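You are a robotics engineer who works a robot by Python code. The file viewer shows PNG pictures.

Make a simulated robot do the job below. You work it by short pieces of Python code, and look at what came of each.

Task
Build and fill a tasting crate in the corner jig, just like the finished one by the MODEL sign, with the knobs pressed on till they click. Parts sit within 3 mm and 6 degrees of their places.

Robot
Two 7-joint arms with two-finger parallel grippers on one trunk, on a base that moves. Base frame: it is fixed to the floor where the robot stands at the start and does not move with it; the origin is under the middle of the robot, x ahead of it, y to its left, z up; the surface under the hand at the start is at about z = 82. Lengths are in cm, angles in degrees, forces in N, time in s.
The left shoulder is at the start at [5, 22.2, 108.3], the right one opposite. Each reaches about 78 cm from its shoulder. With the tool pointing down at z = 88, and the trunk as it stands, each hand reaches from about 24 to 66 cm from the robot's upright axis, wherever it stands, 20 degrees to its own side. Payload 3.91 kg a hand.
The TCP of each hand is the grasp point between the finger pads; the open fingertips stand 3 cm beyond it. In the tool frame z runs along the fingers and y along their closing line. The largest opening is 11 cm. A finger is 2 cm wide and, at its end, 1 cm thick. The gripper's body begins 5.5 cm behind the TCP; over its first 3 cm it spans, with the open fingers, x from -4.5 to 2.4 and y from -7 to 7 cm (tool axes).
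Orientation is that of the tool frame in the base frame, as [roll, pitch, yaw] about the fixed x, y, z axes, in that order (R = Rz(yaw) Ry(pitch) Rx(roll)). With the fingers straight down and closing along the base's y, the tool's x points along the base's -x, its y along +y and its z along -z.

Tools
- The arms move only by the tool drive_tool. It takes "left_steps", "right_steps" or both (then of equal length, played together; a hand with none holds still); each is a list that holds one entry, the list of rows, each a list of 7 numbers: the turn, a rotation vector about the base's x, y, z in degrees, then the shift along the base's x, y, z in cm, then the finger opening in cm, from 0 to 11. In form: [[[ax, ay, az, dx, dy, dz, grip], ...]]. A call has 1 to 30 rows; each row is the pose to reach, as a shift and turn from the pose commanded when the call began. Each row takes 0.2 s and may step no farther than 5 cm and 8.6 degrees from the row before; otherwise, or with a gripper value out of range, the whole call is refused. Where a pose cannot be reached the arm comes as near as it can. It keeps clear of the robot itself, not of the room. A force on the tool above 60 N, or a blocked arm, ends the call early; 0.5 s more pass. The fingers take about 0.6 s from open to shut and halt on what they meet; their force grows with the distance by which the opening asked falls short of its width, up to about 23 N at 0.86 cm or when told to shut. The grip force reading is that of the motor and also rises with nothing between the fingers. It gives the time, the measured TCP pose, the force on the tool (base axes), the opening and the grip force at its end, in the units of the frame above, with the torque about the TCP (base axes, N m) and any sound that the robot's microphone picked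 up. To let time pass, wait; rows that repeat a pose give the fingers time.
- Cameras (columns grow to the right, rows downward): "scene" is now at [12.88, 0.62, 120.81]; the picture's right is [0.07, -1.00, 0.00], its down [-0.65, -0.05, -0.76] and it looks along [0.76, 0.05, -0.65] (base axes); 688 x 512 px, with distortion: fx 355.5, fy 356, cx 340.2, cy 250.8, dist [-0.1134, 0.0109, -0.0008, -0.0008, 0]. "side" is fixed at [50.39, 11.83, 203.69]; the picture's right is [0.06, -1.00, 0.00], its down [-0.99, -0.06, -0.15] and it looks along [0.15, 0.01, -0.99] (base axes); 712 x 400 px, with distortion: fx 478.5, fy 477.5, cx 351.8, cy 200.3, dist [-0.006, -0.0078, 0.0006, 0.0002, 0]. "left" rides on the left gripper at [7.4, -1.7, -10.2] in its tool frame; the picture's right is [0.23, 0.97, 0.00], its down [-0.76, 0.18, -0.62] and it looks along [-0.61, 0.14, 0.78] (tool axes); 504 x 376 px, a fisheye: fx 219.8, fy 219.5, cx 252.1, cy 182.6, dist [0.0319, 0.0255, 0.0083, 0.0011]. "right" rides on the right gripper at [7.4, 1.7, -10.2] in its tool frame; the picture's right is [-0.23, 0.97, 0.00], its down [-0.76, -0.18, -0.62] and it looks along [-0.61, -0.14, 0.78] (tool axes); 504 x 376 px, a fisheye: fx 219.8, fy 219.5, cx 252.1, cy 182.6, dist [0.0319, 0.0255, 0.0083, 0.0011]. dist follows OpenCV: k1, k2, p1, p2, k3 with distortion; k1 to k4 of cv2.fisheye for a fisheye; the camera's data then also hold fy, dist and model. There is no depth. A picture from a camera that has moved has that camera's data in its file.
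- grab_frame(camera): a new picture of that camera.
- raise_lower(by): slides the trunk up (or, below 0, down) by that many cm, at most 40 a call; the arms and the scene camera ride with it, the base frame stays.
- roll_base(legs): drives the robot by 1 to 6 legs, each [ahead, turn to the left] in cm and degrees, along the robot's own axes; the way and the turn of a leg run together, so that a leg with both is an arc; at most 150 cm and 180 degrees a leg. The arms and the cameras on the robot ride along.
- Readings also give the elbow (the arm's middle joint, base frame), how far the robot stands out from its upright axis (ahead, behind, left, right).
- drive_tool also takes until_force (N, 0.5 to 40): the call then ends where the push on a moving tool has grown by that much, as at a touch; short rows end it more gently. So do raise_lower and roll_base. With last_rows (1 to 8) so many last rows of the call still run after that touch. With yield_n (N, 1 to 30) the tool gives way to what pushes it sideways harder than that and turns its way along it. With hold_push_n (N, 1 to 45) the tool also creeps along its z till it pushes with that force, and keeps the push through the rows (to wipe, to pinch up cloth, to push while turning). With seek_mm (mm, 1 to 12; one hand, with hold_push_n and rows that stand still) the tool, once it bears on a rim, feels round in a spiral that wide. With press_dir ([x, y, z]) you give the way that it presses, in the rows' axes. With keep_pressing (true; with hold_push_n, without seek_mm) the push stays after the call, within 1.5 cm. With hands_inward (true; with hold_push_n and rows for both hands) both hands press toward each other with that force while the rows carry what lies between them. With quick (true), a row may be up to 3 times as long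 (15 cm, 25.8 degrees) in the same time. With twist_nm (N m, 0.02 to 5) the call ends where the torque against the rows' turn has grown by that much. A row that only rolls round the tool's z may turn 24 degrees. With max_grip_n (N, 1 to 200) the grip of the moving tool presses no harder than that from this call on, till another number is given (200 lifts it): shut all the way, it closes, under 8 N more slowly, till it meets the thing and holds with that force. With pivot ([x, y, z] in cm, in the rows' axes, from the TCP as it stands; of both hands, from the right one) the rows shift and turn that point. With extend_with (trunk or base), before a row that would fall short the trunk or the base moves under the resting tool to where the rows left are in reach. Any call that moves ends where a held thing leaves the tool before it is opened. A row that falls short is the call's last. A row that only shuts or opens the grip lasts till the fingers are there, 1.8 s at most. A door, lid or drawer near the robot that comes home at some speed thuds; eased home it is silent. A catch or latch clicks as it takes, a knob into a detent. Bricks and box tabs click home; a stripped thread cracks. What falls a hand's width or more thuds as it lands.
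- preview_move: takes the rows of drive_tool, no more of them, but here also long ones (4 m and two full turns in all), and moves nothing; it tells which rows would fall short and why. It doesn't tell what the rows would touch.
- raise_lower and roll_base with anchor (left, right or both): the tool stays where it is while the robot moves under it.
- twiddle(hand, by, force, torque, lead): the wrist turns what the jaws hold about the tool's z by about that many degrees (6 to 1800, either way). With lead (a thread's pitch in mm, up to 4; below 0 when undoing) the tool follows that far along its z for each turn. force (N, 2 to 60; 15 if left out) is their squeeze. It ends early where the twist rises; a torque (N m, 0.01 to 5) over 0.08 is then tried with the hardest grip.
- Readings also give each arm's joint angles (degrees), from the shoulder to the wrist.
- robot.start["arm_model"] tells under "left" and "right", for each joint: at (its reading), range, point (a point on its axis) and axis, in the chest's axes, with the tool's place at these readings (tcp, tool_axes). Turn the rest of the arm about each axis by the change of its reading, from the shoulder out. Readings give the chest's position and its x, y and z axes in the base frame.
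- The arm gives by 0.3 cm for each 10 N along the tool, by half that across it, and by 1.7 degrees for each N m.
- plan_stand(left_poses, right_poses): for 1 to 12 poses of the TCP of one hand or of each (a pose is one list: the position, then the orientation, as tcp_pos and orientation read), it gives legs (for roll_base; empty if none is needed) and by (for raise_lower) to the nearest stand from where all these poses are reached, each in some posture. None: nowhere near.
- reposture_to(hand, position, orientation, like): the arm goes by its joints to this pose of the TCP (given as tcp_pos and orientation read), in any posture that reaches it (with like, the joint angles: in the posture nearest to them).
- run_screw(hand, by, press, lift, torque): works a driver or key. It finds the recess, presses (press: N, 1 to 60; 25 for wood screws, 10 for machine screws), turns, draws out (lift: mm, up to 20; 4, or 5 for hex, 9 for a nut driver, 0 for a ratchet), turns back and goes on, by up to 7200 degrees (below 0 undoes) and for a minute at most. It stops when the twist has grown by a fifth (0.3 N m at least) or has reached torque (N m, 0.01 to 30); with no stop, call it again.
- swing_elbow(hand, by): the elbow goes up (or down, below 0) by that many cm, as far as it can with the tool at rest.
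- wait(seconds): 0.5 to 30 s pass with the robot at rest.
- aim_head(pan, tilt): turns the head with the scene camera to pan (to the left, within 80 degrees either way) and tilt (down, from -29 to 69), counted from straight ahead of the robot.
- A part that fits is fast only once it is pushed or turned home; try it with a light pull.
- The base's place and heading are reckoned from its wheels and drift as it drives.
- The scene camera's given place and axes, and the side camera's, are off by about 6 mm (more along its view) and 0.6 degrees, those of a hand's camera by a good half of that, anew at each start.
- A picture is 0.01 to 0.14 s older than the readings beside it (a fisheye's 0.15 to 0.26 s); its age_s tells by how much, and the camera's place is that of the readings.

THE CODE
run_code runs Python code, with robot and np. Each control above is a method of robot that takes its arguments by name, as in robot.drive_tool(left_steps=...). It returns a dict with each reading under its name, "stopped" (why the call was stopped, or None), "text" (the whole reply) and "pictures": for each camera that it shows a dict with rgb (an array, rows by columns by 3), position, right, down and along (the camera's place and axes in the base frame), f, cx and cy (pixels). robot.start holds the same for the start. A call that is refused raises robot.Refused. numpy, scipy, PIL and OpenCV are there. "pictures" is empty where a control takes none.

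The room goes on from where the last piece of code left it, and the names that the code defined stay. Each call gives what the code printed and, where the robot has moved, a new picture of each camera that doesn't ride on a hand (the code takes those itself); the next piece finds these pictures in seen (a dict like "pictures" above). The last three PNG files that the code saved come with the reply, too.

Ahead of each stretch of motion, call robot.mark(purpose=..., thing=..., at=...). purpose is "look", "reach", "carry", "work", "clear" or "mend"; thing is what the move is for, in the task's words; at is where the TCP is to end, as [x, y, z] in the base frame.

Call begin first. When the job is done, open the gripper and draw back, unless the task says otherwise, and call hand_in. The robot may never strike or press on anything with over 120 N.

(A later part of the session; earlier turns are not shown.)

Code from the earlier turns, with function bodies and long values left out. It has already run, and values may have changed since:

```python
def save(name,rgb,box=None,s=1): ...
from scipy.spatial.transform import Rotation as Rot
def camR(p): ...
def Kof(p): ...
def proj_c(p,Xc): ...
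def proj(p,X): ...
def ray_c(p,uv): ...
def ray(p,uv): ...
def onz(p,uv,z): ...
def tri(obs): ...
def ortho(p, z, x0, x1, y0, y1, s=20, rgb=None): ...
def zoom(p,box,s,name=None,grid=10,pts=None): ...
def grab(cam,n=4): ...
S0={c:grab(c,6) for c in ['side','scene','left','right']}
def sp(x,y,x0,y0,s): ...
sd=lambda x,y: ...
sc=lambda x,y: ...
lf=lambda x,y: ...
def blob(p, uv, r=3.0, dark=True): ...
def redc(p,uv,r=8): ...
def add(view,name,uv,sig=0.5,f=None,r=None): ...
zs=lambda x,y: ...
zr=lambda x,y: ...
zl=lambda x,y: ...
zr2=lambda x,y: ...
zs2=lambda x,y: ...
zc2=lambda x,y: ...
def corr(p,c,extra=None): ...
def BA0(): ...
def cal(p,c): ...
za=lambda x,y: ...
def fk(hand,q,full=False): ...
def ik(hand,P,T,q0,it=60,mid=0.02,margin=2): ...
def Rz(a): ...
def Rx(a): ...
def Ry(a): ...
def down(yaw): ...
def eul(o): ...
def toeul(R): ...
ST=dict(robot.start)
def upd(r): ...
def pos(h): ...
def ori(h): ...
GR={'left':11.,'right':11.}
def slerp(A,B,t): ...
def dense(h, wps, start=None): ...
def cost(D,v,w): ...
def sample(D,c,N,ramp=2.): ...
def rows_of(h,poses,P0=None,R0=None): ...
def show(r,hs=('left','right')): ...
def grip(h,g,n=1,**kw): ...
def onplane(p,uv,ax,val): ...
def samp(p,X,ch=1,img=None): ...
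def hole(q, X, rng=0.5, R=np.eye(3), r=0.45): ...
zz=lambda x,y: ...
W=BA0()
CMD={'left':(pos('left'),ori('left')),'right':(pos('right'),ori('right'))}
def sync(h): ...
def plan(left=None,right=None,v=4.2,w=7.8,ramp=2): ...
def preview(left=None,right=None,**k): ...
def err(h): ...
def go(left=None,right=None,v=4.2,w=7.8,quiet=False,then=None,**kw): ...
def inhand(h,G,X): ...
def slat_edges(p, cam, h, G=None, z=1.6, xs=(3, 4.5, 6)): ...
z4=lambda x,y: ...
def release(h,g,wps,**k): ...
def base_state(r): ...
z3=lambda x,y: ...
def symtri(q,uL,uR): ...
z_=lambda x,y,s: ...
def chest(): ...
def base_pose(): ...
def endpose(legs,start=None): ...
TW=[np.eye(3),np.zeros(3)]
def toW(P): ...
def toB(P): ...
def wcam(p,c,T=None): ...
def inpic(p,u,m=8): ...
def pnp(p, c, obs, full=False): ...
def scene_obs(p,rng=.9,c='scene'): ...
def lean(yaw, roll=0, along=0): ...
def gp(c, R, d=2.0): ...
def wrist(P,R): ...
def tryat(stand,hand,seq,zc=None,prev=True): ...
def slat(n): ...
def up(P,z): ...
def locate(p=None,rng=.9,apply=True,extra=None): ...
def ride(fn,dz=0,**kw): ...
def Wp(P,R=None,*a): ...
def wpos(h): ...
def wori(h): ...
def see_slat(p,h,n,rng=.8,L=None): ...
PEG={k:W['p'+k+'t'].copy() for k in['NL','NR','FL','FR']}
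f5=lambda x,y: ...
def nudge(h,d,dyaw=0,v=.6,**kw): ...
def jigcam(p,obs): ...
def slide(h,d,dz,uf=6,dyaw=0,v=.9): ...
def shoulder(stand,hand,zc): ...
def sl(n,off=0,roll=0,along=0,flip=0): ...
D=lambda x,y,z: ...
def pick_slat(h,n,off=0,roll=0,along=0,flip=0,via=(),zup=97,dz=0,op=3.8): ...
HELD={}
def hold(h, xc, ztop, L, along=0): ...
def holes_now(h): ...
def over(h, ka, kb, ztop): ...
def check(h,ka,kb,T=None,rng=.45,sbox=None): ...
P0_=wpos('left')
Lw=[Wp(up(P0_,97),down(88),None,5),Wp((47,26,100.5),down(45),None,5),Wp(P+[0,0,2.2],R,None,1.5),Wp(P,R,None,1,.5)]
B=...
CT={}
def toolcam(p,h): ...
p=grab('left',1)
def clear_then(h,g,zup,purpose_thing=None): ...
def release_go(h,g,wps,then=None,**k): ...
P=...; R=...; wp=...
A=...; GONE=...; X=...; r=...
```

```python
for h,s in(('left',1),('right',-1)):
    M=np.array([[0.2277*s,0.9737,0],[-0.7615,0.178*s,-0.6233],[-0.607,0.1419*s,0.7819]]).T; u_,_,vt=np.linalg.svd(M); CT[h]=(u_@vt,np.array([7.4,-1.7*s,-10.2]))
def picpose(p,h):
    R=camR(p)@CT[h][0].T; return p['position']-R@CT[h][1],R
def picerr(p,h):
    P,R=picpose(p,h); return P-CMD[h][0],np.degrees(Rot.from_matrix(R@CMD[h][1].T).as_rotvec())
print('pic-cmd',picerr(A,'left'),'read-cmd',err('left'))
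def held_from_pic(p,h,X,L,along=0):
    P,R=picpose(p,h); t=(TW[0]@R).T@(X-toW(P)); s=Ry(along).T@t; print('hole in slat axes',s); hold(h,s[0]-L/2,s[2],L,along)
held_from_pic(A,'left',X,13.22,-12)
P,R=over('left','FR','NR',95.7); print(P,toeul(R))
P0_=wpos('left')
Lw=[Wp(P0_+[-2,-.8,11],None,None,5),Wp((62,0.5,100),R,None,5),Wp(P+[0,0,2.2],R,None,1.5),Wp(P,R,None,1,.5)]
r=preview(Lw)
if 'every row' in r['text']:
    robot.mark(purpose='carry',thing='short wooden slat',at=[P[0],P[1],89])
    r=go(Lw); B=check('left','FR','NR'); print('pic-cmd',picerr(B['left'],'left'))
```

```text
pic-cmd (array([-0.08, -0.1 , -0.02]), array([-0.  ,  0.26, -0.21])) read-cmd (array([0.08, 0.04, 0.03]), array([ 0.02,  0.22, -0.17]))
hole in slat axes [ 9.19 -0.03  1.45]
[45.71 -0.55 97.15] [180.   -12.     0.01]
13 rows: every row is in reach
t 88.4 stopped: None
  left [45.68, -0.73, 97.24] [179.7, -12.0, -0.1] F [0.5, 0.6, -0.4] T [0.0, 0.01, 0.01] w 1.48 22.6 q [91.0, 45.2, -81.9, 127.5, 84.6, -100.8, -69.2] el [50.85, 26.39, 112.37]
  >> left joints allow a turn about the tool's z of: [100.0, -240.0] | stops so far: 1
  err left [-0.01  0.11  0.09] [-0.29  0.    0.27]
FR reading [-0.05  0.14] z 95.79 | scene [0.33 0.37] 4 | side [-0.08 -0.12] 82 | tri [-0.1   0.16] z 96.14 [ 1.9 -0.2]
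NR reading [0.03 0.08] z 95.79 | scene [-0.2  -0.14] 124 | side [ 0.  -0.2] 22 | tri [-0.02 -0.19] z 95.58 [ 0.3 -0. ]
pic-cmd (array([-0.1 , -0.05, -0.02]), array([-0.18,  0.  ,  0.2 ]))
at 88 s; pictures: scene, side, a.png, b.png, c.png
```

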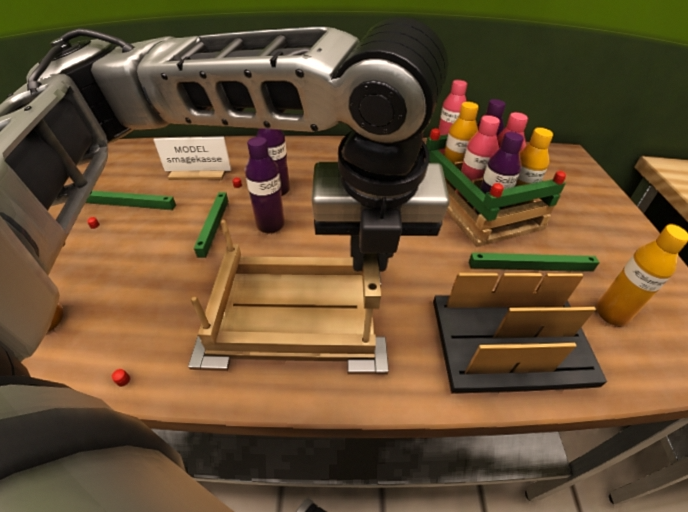

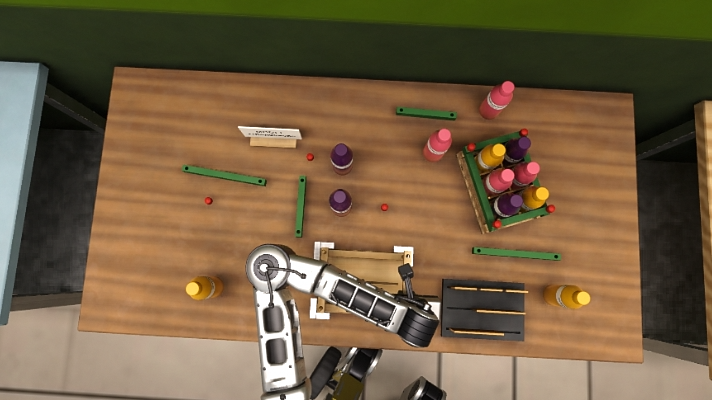

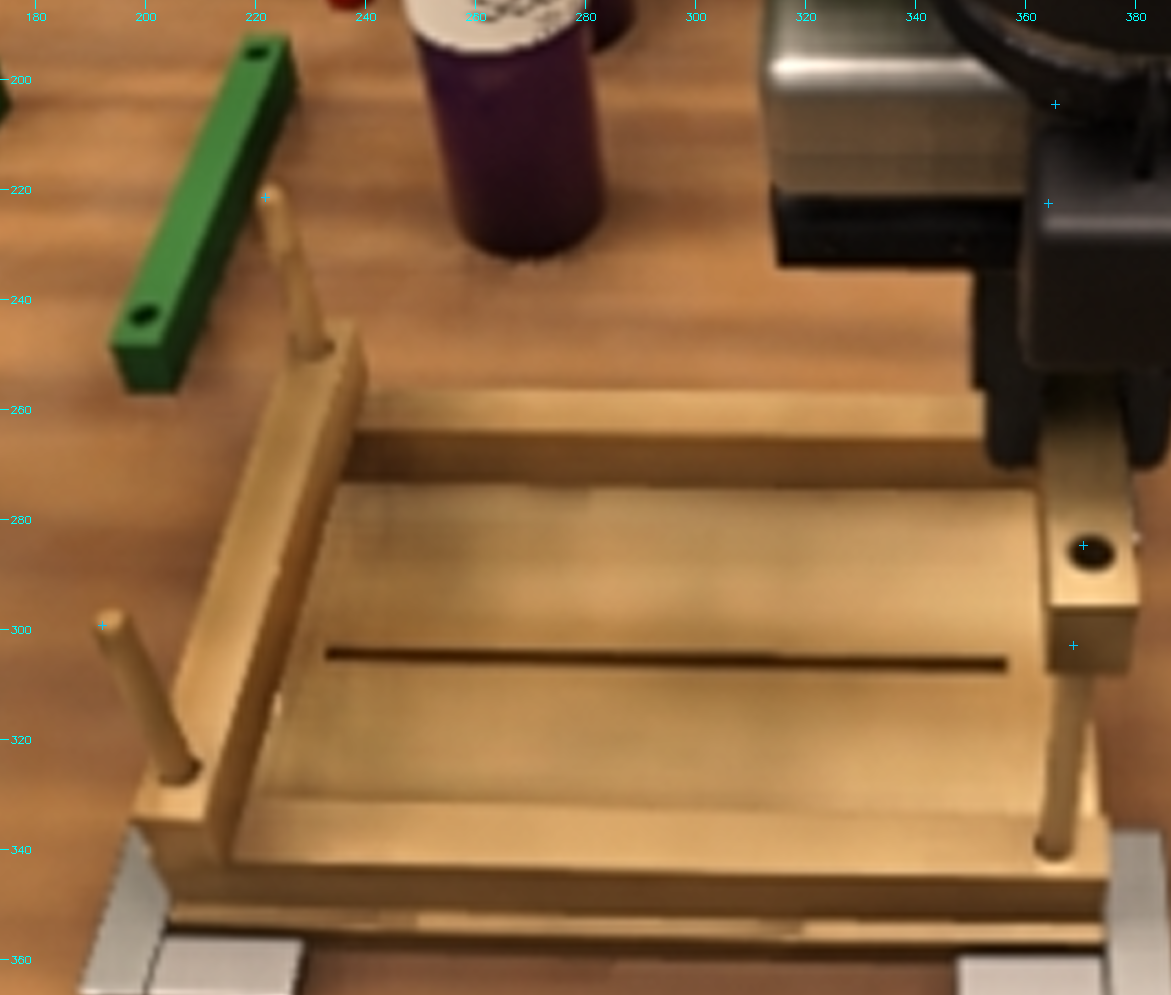

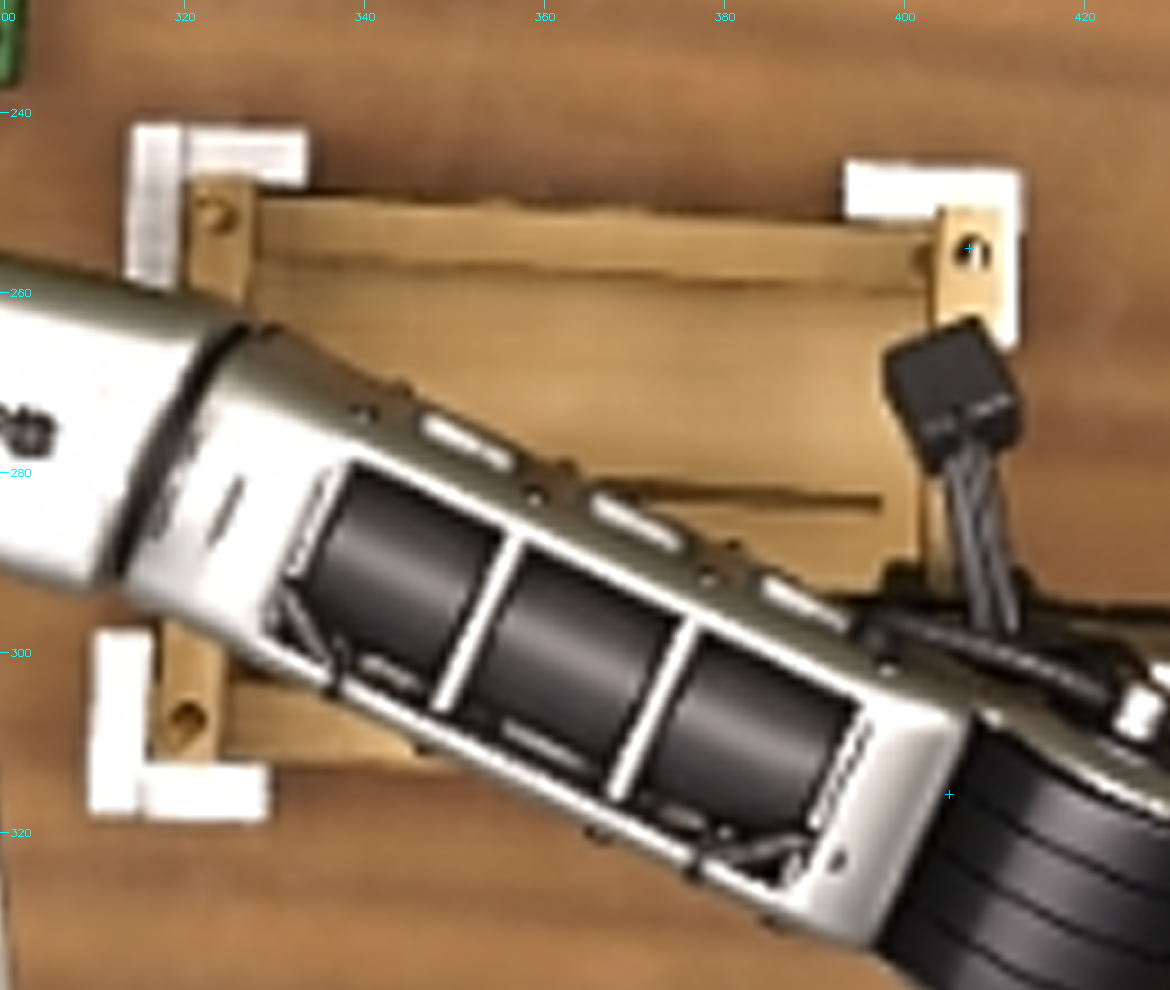

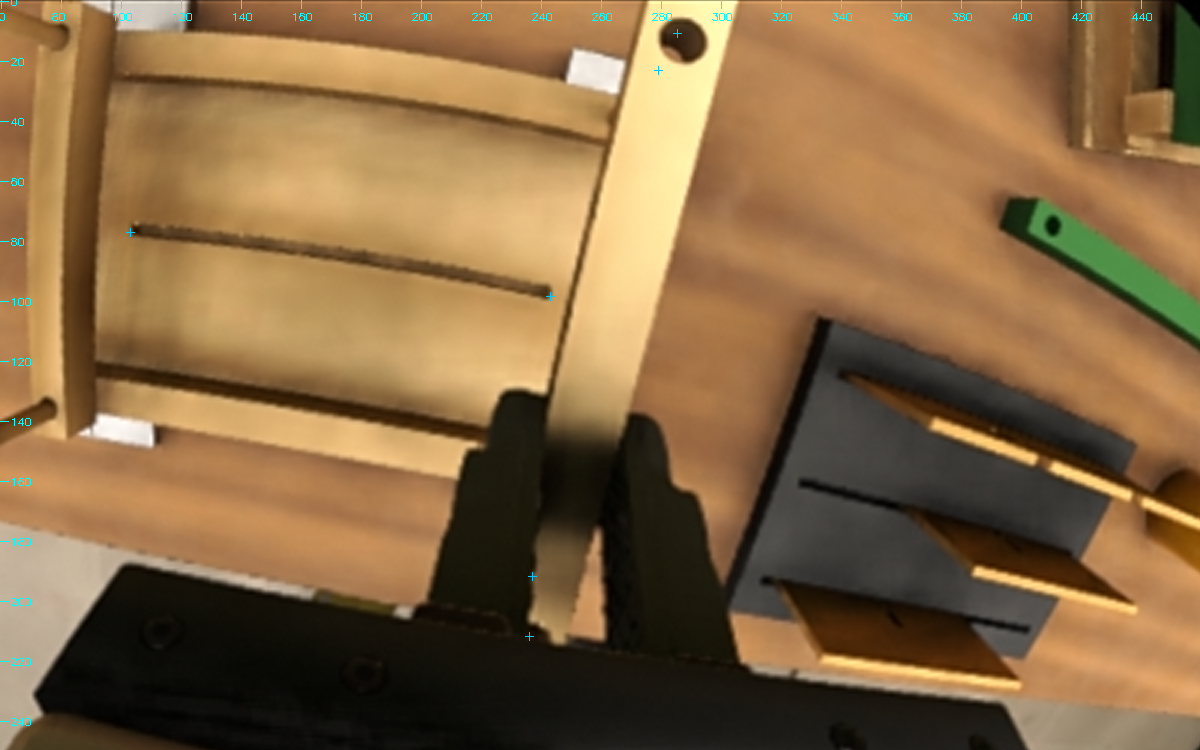

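```python
r=slide('left',(.09,.05),8.5)
```

```text
t 92.9 stopped: stopped in row 14 (left hand): the force on the tool changed by as much as was asked; the commanded pose now lies on the row's line, as far along as the tool got
  left [45.84, -0.78, 88.84] [179.7, -11.9, -0.1] F [0.5, 1.1, 0.3] T [0.0, 0.0, -0.01] w 1.48 22.9 q [82.9, 45.8, -90.5, 127.5, 71.5, -92.8, -68.4] el [50.91, 26.61, 108.64]
  >> left joints allow a turn about the tool's z of: [100.0, -250.0] | stops so far: 1 | stopped in row 14 (left hand): the force on the tool changed by as much as was asked; the commanded pose now lies on the row's line, as far along as the tool got
  err left [0. 0. 0.] [0. 0. 0.]
at 93 s; pictures: scene, side
```

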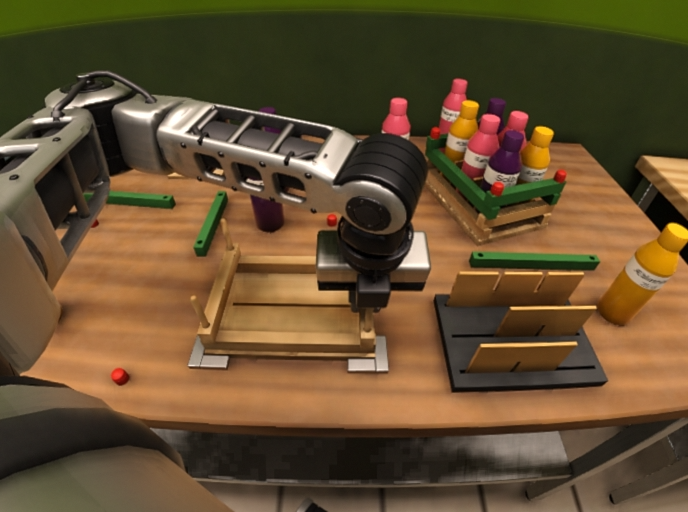

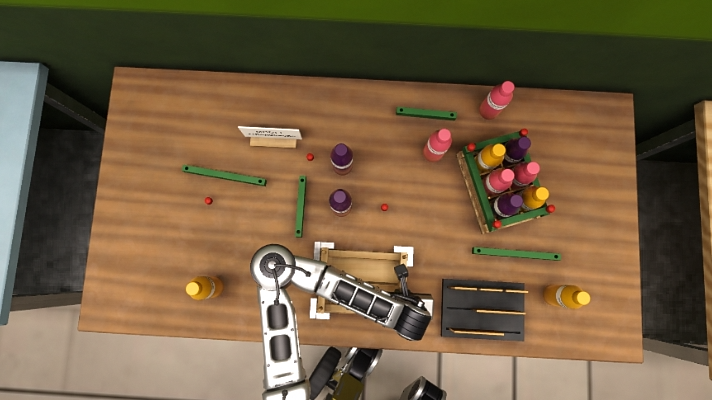

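```python
def psync(h):
    p=grab(h,1); CMD[h]=picpose(p,h)
psync('left'); psync('right')
r=clear_then('left',3.4,97,'short wooden slat')
cL,yL=slat('LG1'); RLg=down(yL); PLg=gp(cL-2.5*RLg[:,0],RLg)
cR,yR=slat('LG2'); RRg=lean(yR,-7); PRg=gp(cR+[0,0,.12],RRg)
Lw=[Wp((48,8,102),down(15),3.8,6),Wp((58,31,102),down(60),3.8,8),Wp(up(PLg,98),RLg,3.8,4),Wp(up(PLg,91.5),RLg,3.8)]
Rw=[Wp((44,-28,106),down(97),3.8,8),Wp(PRg-RRg[:,2]*14,RRg,3.8,4),Wp(PRg-RRg[:,2]*7,RRg,3.8)]
r=preview(Lw+[Wp(PLg)],Rw+[Wp(PRg)])
if 'every row' in r['text']:
    robot.mark(purpose='reach',thing='long green slats',at=list(PLg))
    r=go(Lw,Rw)
    A={h:grab(h) for h in('left','right')}
    for h,n,nm in(('left','LG1','a.png'),('right','LG2','b.png')):
        q=wcam(A[h],h); print(h,picerr(A[h],h))
        for k in 'ab':
            if inpic(A[h],proj(q,W[n+k])[0],4): u,X,s=hole(q,W[n+k],.6); print(n+k,u,X-W[n+k],s)
        zoom(A[h],(60,0,460,250),3,nm,20,proj(q,[W[k] for k in[n+'a',n+'b','K2','DLa','DLb','D2a','D2b','D1a','D1b']]))
```

```text
t 94.6 stopped: None
  left [45.84, -0.6, 97.06] [179.7, -11.9, -0.1] F [-0.6, -0.1, 1.3] T [-0.02, -0.05, 0.0] w 3.4 0.1 q [91.5, 45.6, -82.1, 127.4, 85.0, -100.7, -69.6] el [51.19, 26.77, 112.28]
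  >> left joints allow a turn about the tool's z of: [100.0, -240.0] | stops so far: 1
  err [0.05 0.22 0.06] [-0.07  0.08  0.15]
18 rows: every row is in reach
t 98.5 stopped: None
  left [73.4, 42.69, 91.44] [-179.9, -0.1, 82.3] F [-0.2, -0.1, 0.5] T [0.01, 0.04, 0.06] w 3.82 0.0 q [82.5, 73.4, -79.6, 41.2, 86.0, -90.6, -99.9] el [44.6, 39.65, 110.58]
  right [55.95, -29.41, 92.75] [172.9, -0.1, 88.5] F [0.5, 0.1, -0.2] T [-0.02, 0.0, 0.0] w 3.79 0.0 q [96.3, 3.7, -105.4, 46.1, -76.4, 76.7, -77.6] el [25.21, -32.73, 114.25]
  >> left joints allow a turn about the tool's z of: [70.0, -270.0] | right joints allow a turn about the tool's z of: [250.0, -90.0] | stops so far: 1
  err left [-0.   -0.16 -0.06] [ 0.11  0.09 -0.33]
  err right [-0.11  0.    0.11] [ 0.1  -0.1   0.17]
left (array([-0.04, -0.15,  0.06]), array([ 0.18,  0.07, -0.31]))
LG1b [236.79 183.11] [ 0.04 -0.21  0.  ] 89.763985
right (array([-0.02,  0.13, -0.03]), array([ 0.16, -0.15,  0.15]))
LG2a [226.32   8.66] [-0.05  0.35  0.  ] 79.8805
LG2b [272.48 196.15] [-0.12  0.34  0.  ] 72.23695
at 99 s; pictures: scene, side, a.png, b.png
```

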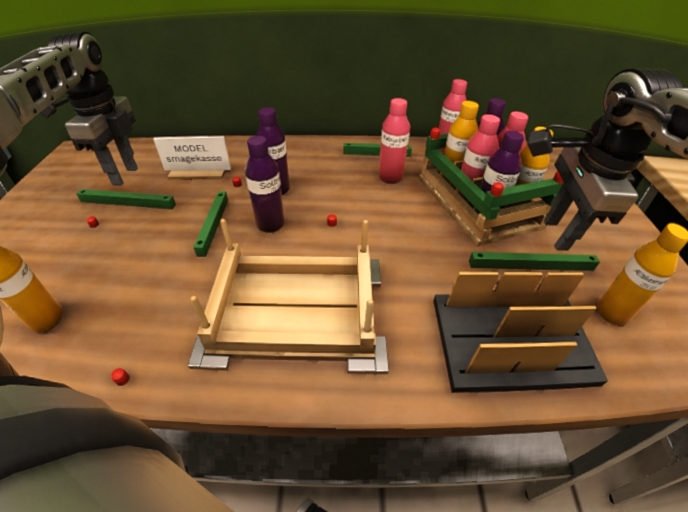

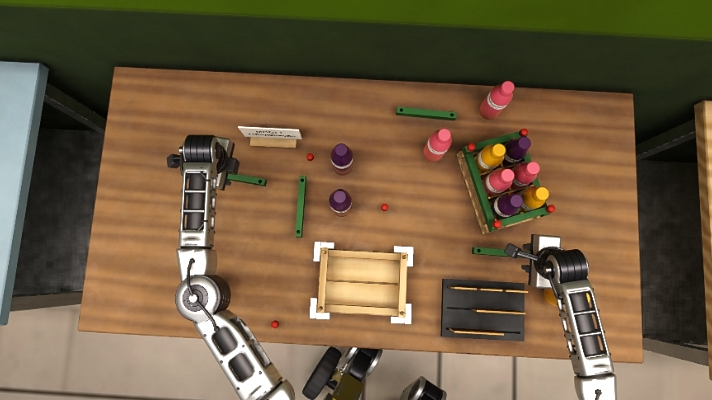

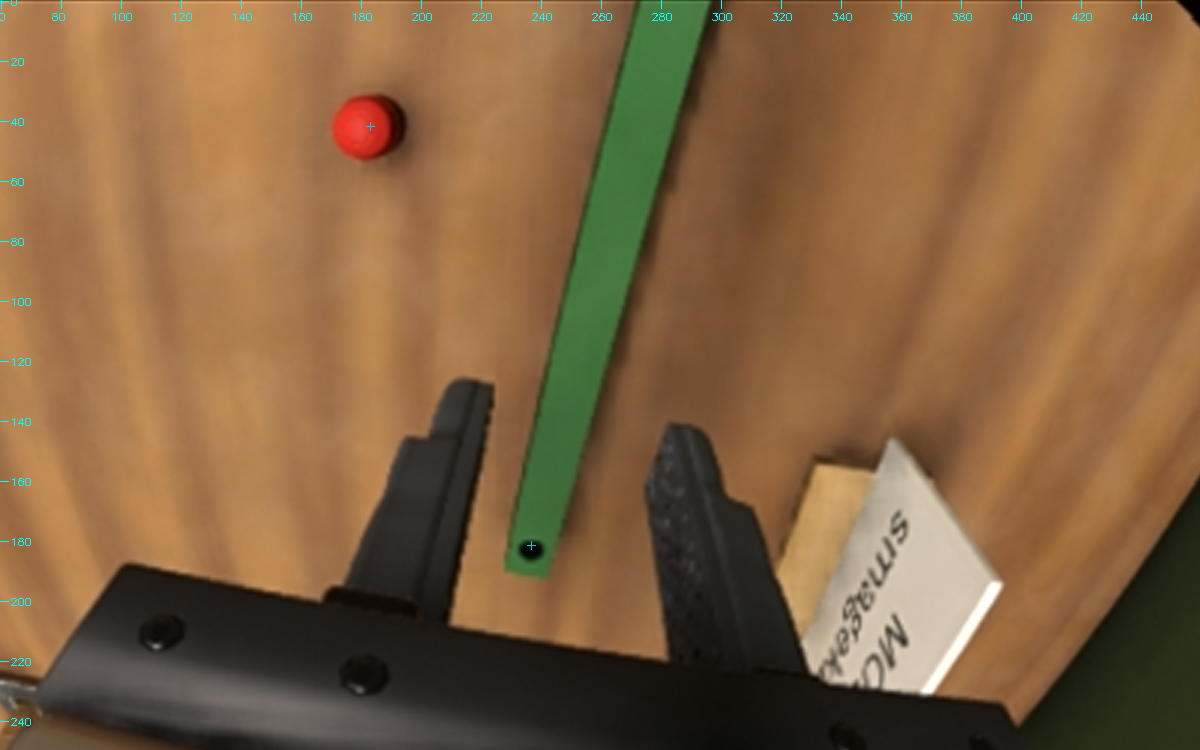

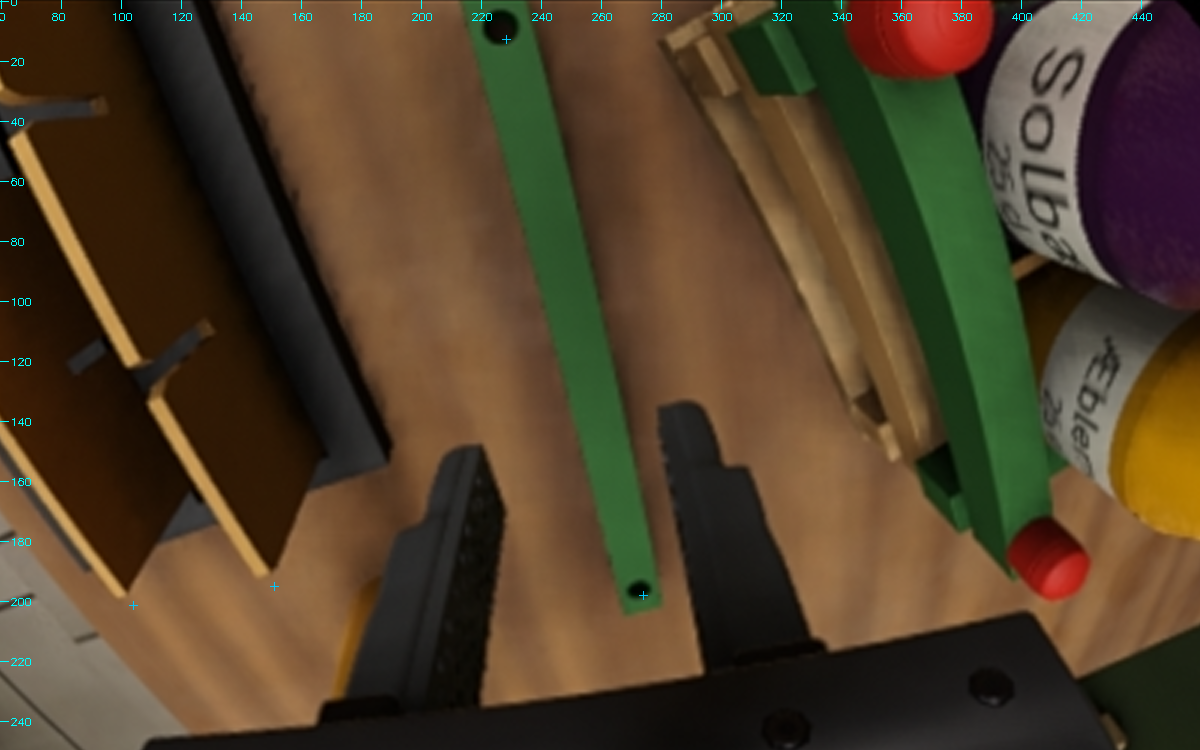

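```python
PRg=PRg+[-.05,.15,0]
r=go([Wp(PLg+[0,0,3],RLg,3.4,1),Wp(PLg,RLg,3.4,1,.5)],[Wp(PRg-RRg[:,2]*3,RRg,3.4,1),Wp(PRg,RRg,3.4,1,.5)],v=3,then={'left':0,'right':0})
GONE|={'LG1','LG2'}
A={h:grab(h) for h in('left','right')}
for h,n in(('left','LG1'),('right','LG2')):
    P,R=picpose(A[h],h); P=toW(P); R=TW[0]@R; t=R.T@((W[n+'a']+W[n+'b'])/2-P); print(h,t,picerr(A[h],h)); hold(h,t[0],t[2],19.23)
    q=toolcam(A[h],h); w=ST[h+'_width']/2
    tips=[[x_,s*w,3] for x_ in(1,-1) for s in(1,-1)]
    zoom(A[h],(190,0,330,230),4.5,'a.png' if h=='left' else 'b.png',20,proj(q,tips+[[x_,s*.8,t[2]] for x_ in(3,6,8) for s in(1,-1)]))
```

```text
t 100.6 stopped: None
  left [73.45, 42.84, 85.59] [-179.9, -0.1, 82.3] F [0.0, -0.4, -0.3] T [0.04, -0.01, -0.03] w 1.51 23.1 q [72.8, 71.3, -79.1, 37.8, 90.7, -82.4, -101.6] el [45.3, 38.93, 108.43]
  right [56.71, -29.26, 85.77] [172.9, -0.1, 88.4] F [0.5, 0.0, 1.1] T [-0.01, 0.0, -0.01] w 1.5 23.5 q [88.6, 0.0, -106.9, 38.9, -78.7, 71.3, -80.4] el [26.12, -30.95, 110.02]
  >> left joints allow a turn about the tool's z of: [70.0, -270.0] | right joints allow a turn about the tool's z of: [250.0, -90.0] | stops so far: 1
  err left [ 0.05 -0.01 -0.  ] [ 0.11  0.09 -0.33]
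  err right [-0.16  0.03  0.07] [ 0.1  -0.1   0.07]
left [2.52 0.06 1.6 ] (array([-0.07, -0.02,  0.04]), array([ 0.27,  0.08, -0.32]))
right [-0.23  0.05  1.85] (array([0.03, 0.08, 0.17]), array([ 0.07, -0.04,  0.05]))
at 101 s; pictures: scene, side, a.png, b.png
```

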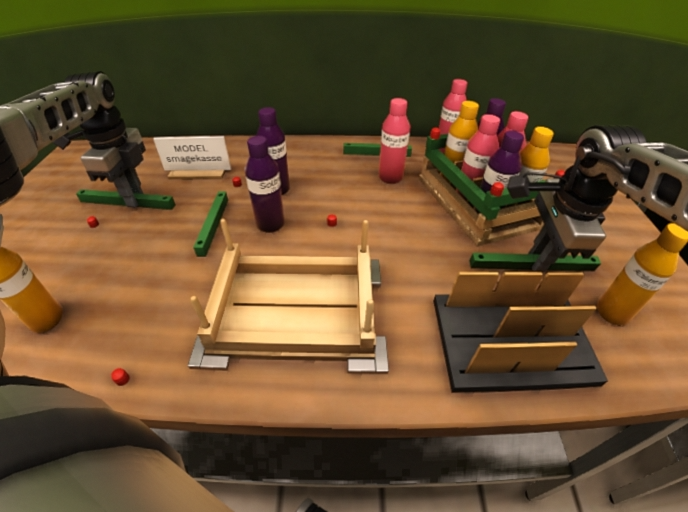

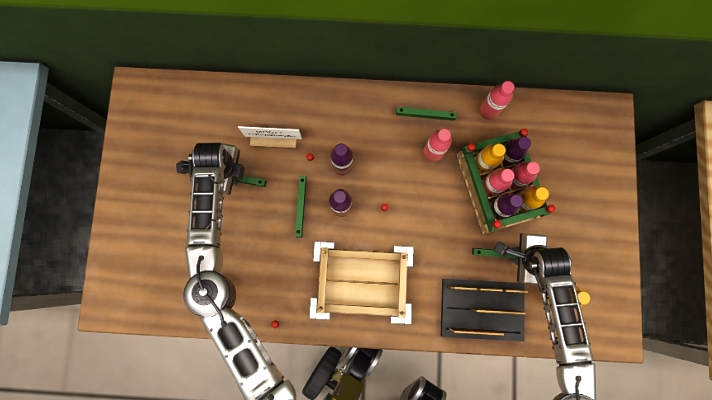

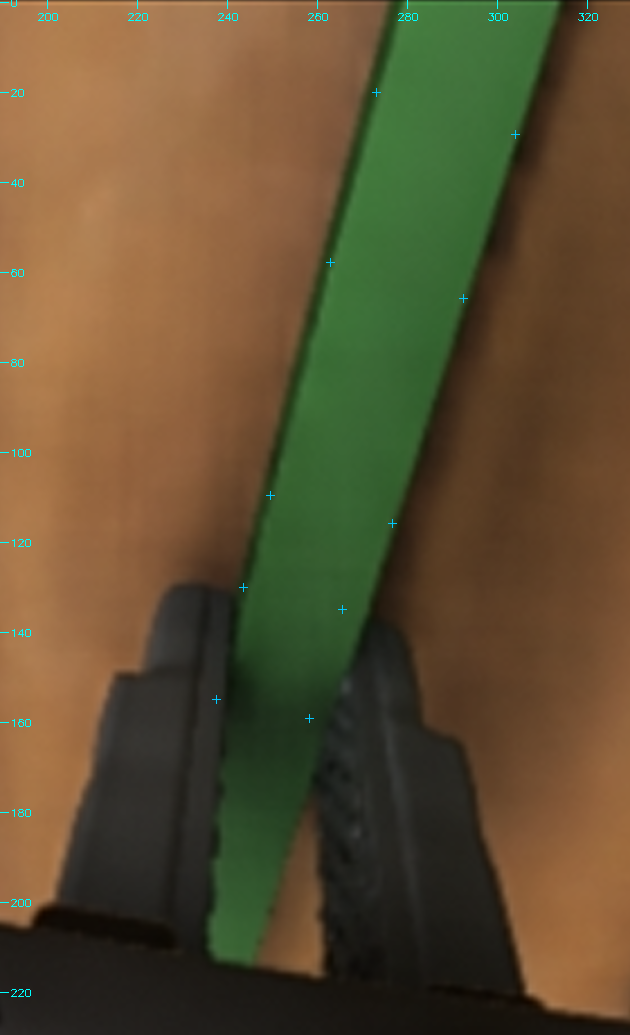

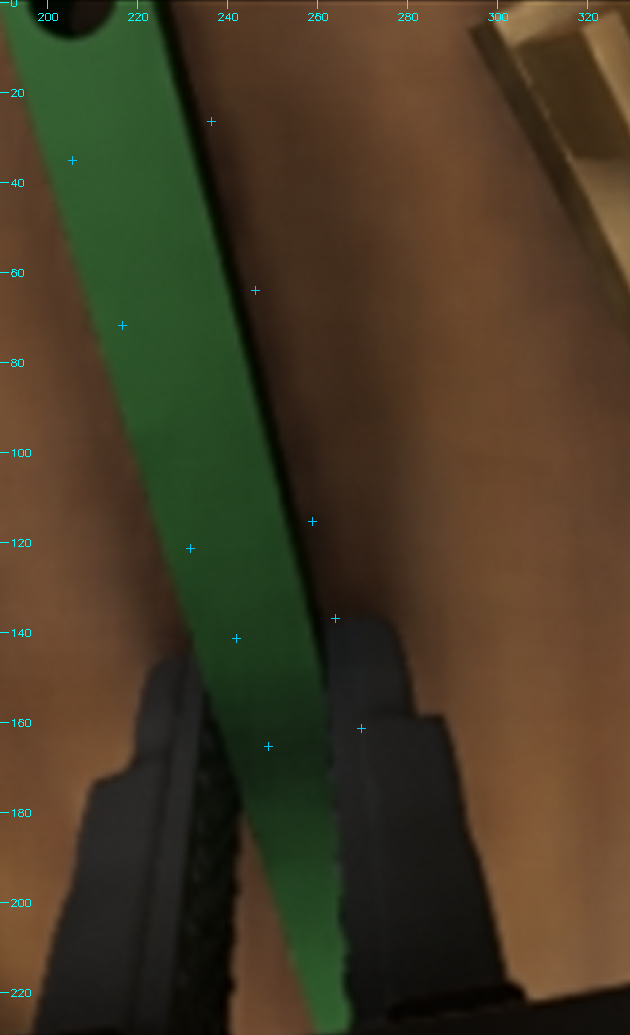

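```python
PICS=[('right',A['right'],'LG2 grasp',[v.copy() for v in TW]),('left',A['left'],'LG1 grasp',[v.copy() for v in TW])]
hold('right',-0.05,1.8,19.23)
P,R=over('left','FL','FR',95.7); print(P,toeul(R))
Lw=[Wp(up(PLg,97),None,None,6),Wp((57,32,101),down(88),None,7),Wp((55,16,100.5),R,None,4),Wp(P+[0,0,2.2],R,None,1.5),Wp(P,R,None,1,.5)]
Rw=[Wp(PRg+[-1.2,0,11],None,None,4),Wp((47,-24,101),down(90))]
r=preview(Lw,Rw)
if 'every row' in r['text']:
    robot.mark(purpose='carry',thing='long green slat',at=[P[0],P[1],91.2])
    r=go(Lw,Rw); B=check('left','FL','FR'); print('pic-cmd',picerr(B['left'],'left'))
```

```text
[54.92  6.54 97.3 ] [180.     0.    90.11]
16 rows: every row is in reach
t 104.3 stopped: None
  left [54.94, 6.31, 97.41] [-179.8, 0.0, 89.3] F [-0.3, -0.1, -0.5] T [-0.01, -0.04, 0.03] w 1.51 23.1 q [87.5, 60.3, -77.2, 110.7, 92.9, -100.4, -9.9] el [48.39, 33.84, 110.7]
  right [46.71, -24.27, 101.17] [179.9, 0.0, 89.4] F [0.1, -0.3, 0.2] T [0.01, 0.03, 0.0] w 1.5 22.9 q [109.8, 14.6, -103.1, 76.5, -69.7, 87.1, -60.3] el [20.27, -36.68, 120.62]
  >> left joints allow a turn about the tool's z of: [160.0, -180.0] | right joints allow a turn about the tool's z of: [250.0, -110.0] | stops so far: 1
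  err left [-0.02  0.13  0.11] [ 0.    0.2  -0.36]
  err right [-0.09  0.02  0.17] [-0.   -0.1  -0.15]
FL reading [0.05 0.13] z 95.81 | scene [-0.03 -0.06] 30 | side [0.62 0.69] 14 | tri [0.73 0.53] z 95.18 [-1.7  0.3]
FR reading [-0.07  0.12] z 95.81 | scene [-0.05 -0.07] 63 | side [0.19 0.27] 47 | tri [0.2  0.08] z 95.60 [-1.3  0.1]
pic-cmd (array([-0.11, -0.01, -0.13]), array([ 0.02,  0.36, -0.25]))
at 104 s; pictures: scene, side, a.png, b.png, c.png
```

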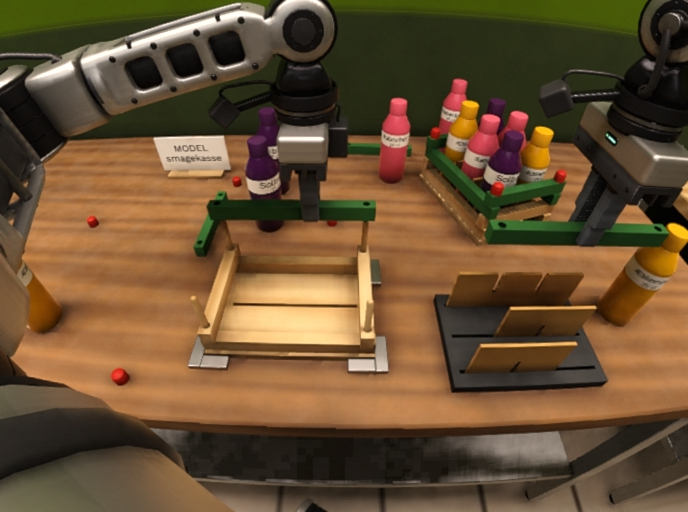

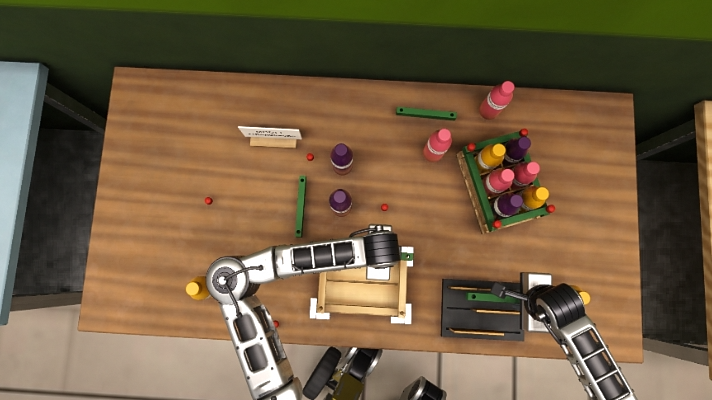

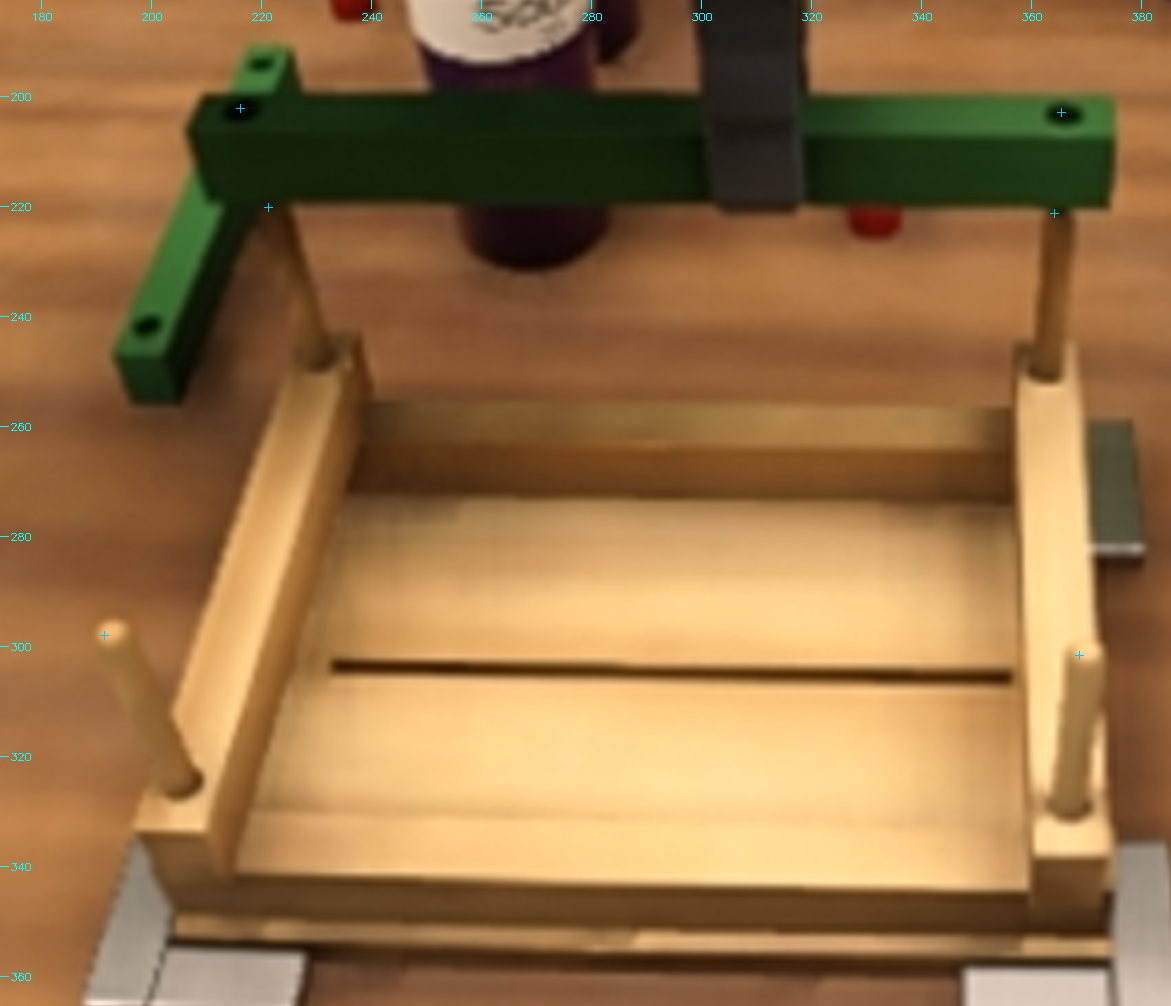

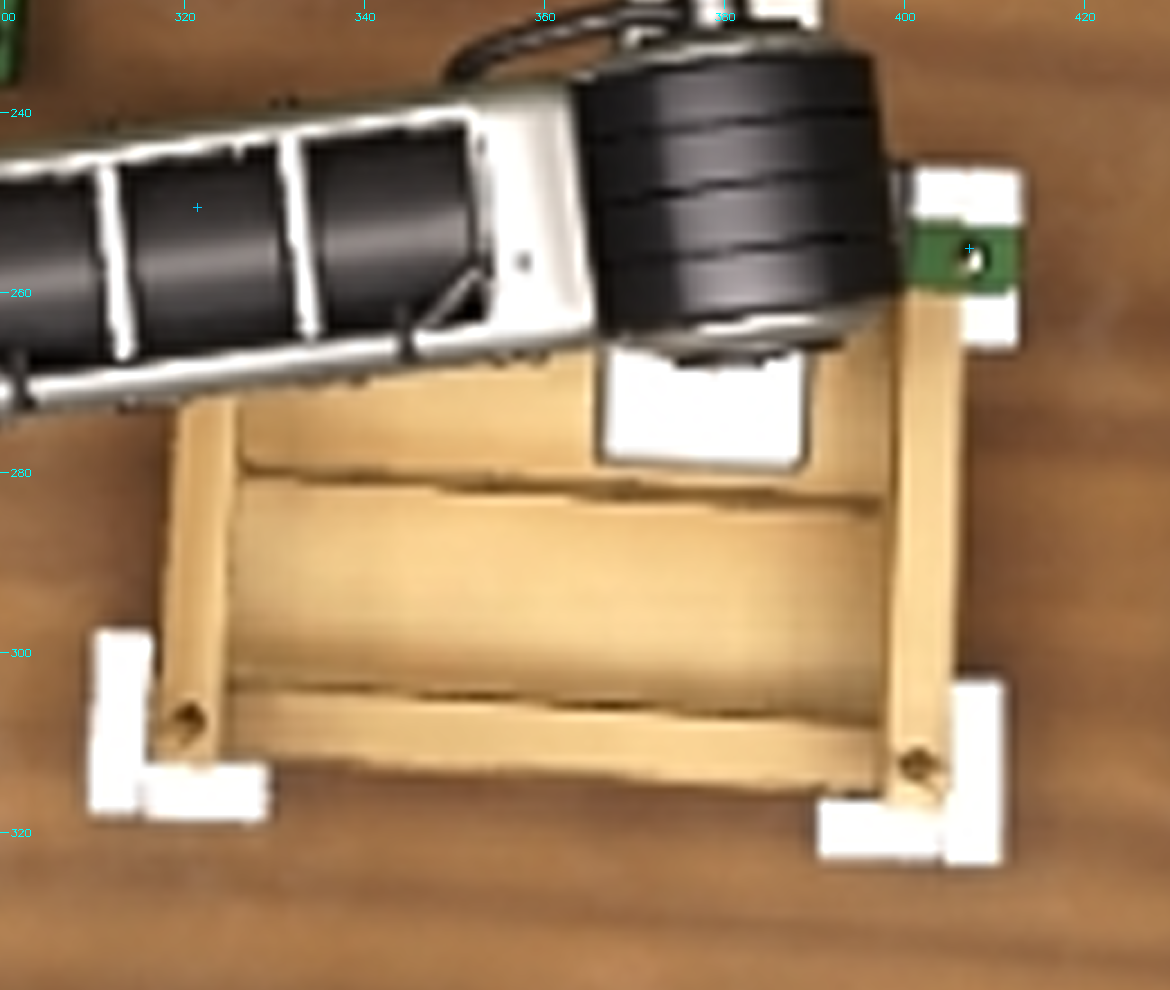

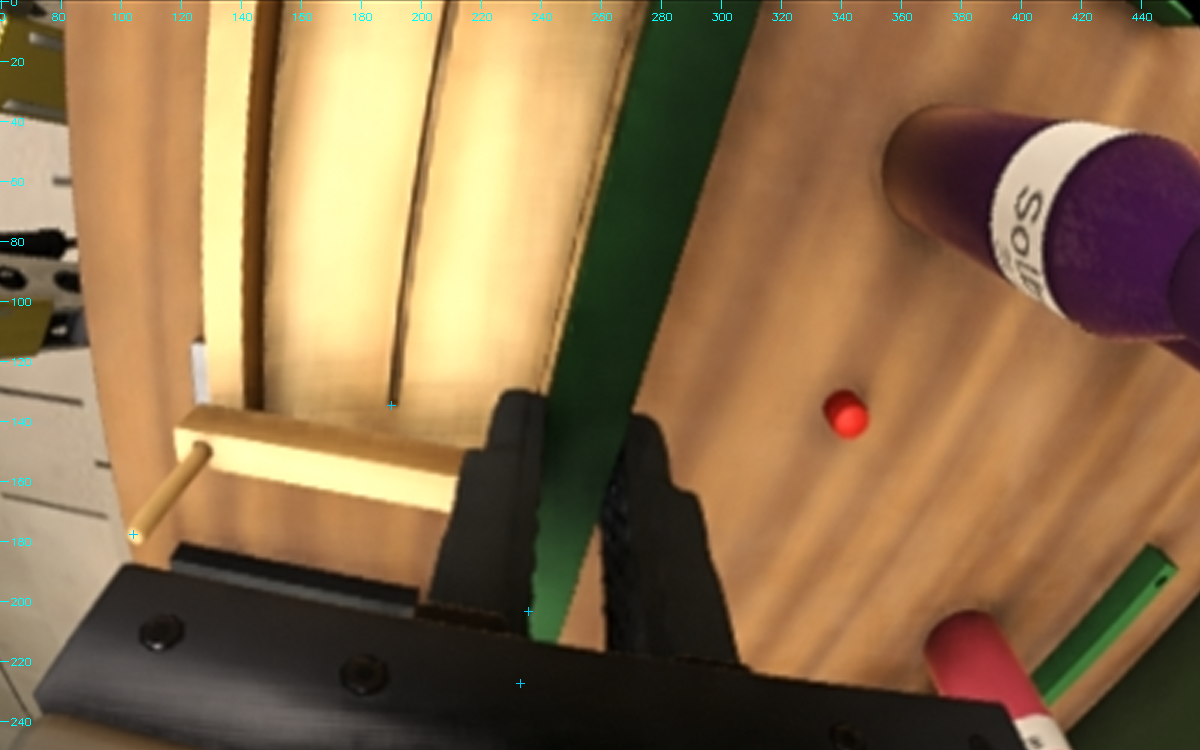

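```python
PICS.append(('right',grab('right'),'wait',[v.copy() for v in TW]))
r=slide('left',(.21,-.02),6.5,dyaw=.15)
```

```text
t 108.2 stopped: stopped in row 12 (left hand): the force on the tool changed by as much as was asked; the commanded pose now lies on the row's line, as far along as the tool got
  left [55.11, 6.12, 91.1] [-179.8, -0.1, 89.3] F [-0.7, -0.4, -0.2] T [0.1, -0.02, 0.0] w 1.51 23.2 q [81.5, 60.7, -81.9, 111.0, 86.6, -92.3, -10.5] el [48.12, 34.04, 109.03]
  >> left joints allow a turn about the tool's z of: [160.0, -180.0] | stops so far: 1 | stopped in row 12 (left hand): the force on the tool changed by as much as was asked; the commanded pose now lies on the row's line, as far along as the tool got
  err left [0. 0. 0.] [0. 0. 0.]
at 108 s; pictures: scene, side
```

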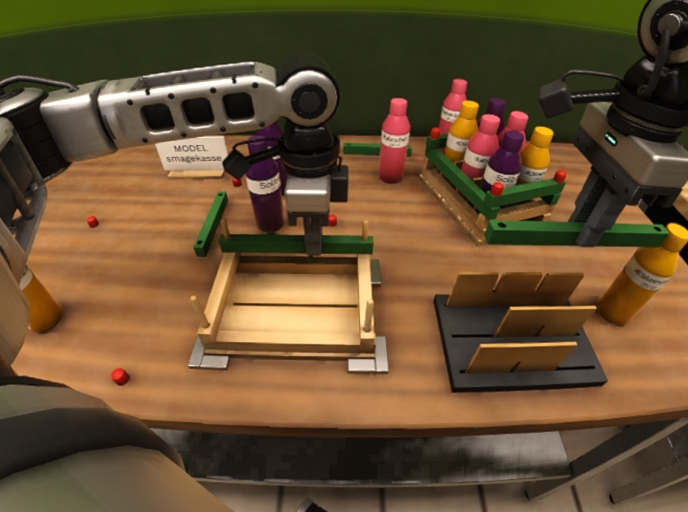

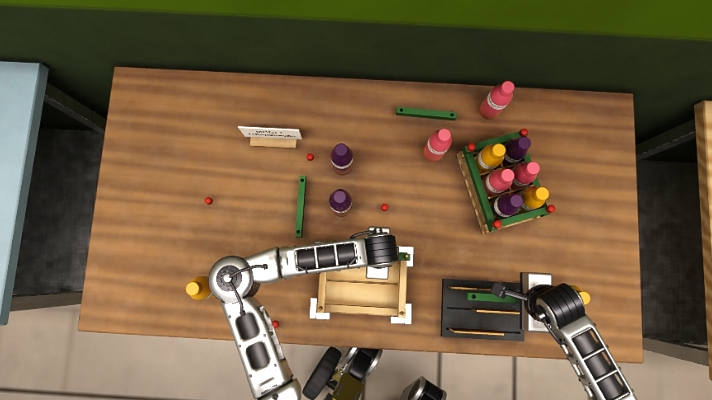

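```python
psync('left')
r=clear_then('left',3.4,97.5,'long green slat')
cL,yL=slat('SG1'); yL=yL-180 if yL>90 else yL; RS=down(yL); PS=gp(cL+[0,0,-.05],RS); print(PS,yL)
Lw=[Wp((55,17,102),down(60),3.6,5),Wp((60,27,102),down(15),3.6,5),Wp(up(PS,96),RS,3.6,4),Wp(up(PS,88.5),RS,3.4,1),Wp(PS,RS,3.4,1,.45)]
P,R=over('right','NL','NR',95.7); print(P,toeul(R))
Rw=[Wp((43,-10,101),R,None,5),Wp(P+[0,0,2.2],R,None,1.5),Wp(P,R,None,1,.5)]
r=preview(Lw,Rw)
if 'every row' in r['text']:
    robot.mark(purpose='carry',thing='long green slat (right hand); left hand reaches for the short green slat',at=[P[0],P[1],91.3])
    r=go(Lw,Rw,then={'left':0}); GONE|={'SG1'}
    B=check('right','NL','NR'); print('pic-cmd',picerr(B['right'],'right')); PICS.append(('right',B['right'],'near hover',[v.copy() for v in TW]))
```

```text
t 109.8 stopped: None
  left [54.97, 6.29, 97.54] [-179.6, -0.2, 89.5] F [-0.2, -0.7, -0.6] T [0.02, -0.03, -0.02] w 3.42 0.0 q [87.7, 60.0, -77.1, 110.4, 93.0, -100.8, -9.9] el [48.53, 33.59, 111.16]
  >> left joints allow a turn about the tool's z of: [160.0, -180.0] | stops so far: 1
  err [0.04 0.23 0.04] [0.06 0.08 0.11]
[66.44 25.62 85.54] -0.4195890275162526
[41.67  9.13 97.5 ] [-180.      0.     89.77]
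17 rows: right hand would fall short: row 14, 15, 16, 17 (row 14: joint 2 at its end (1 is at the shoulder); short by 0.8 cm and 0.0 degrees; no clear posture reaches the last pose from here; it does with the tool turned by [15.0, 0.0, 0.0] degrees about the base axes; with extend_with the robot looks for a place from which the rows are in reach)
at 110 s; pictures: scene, side
```

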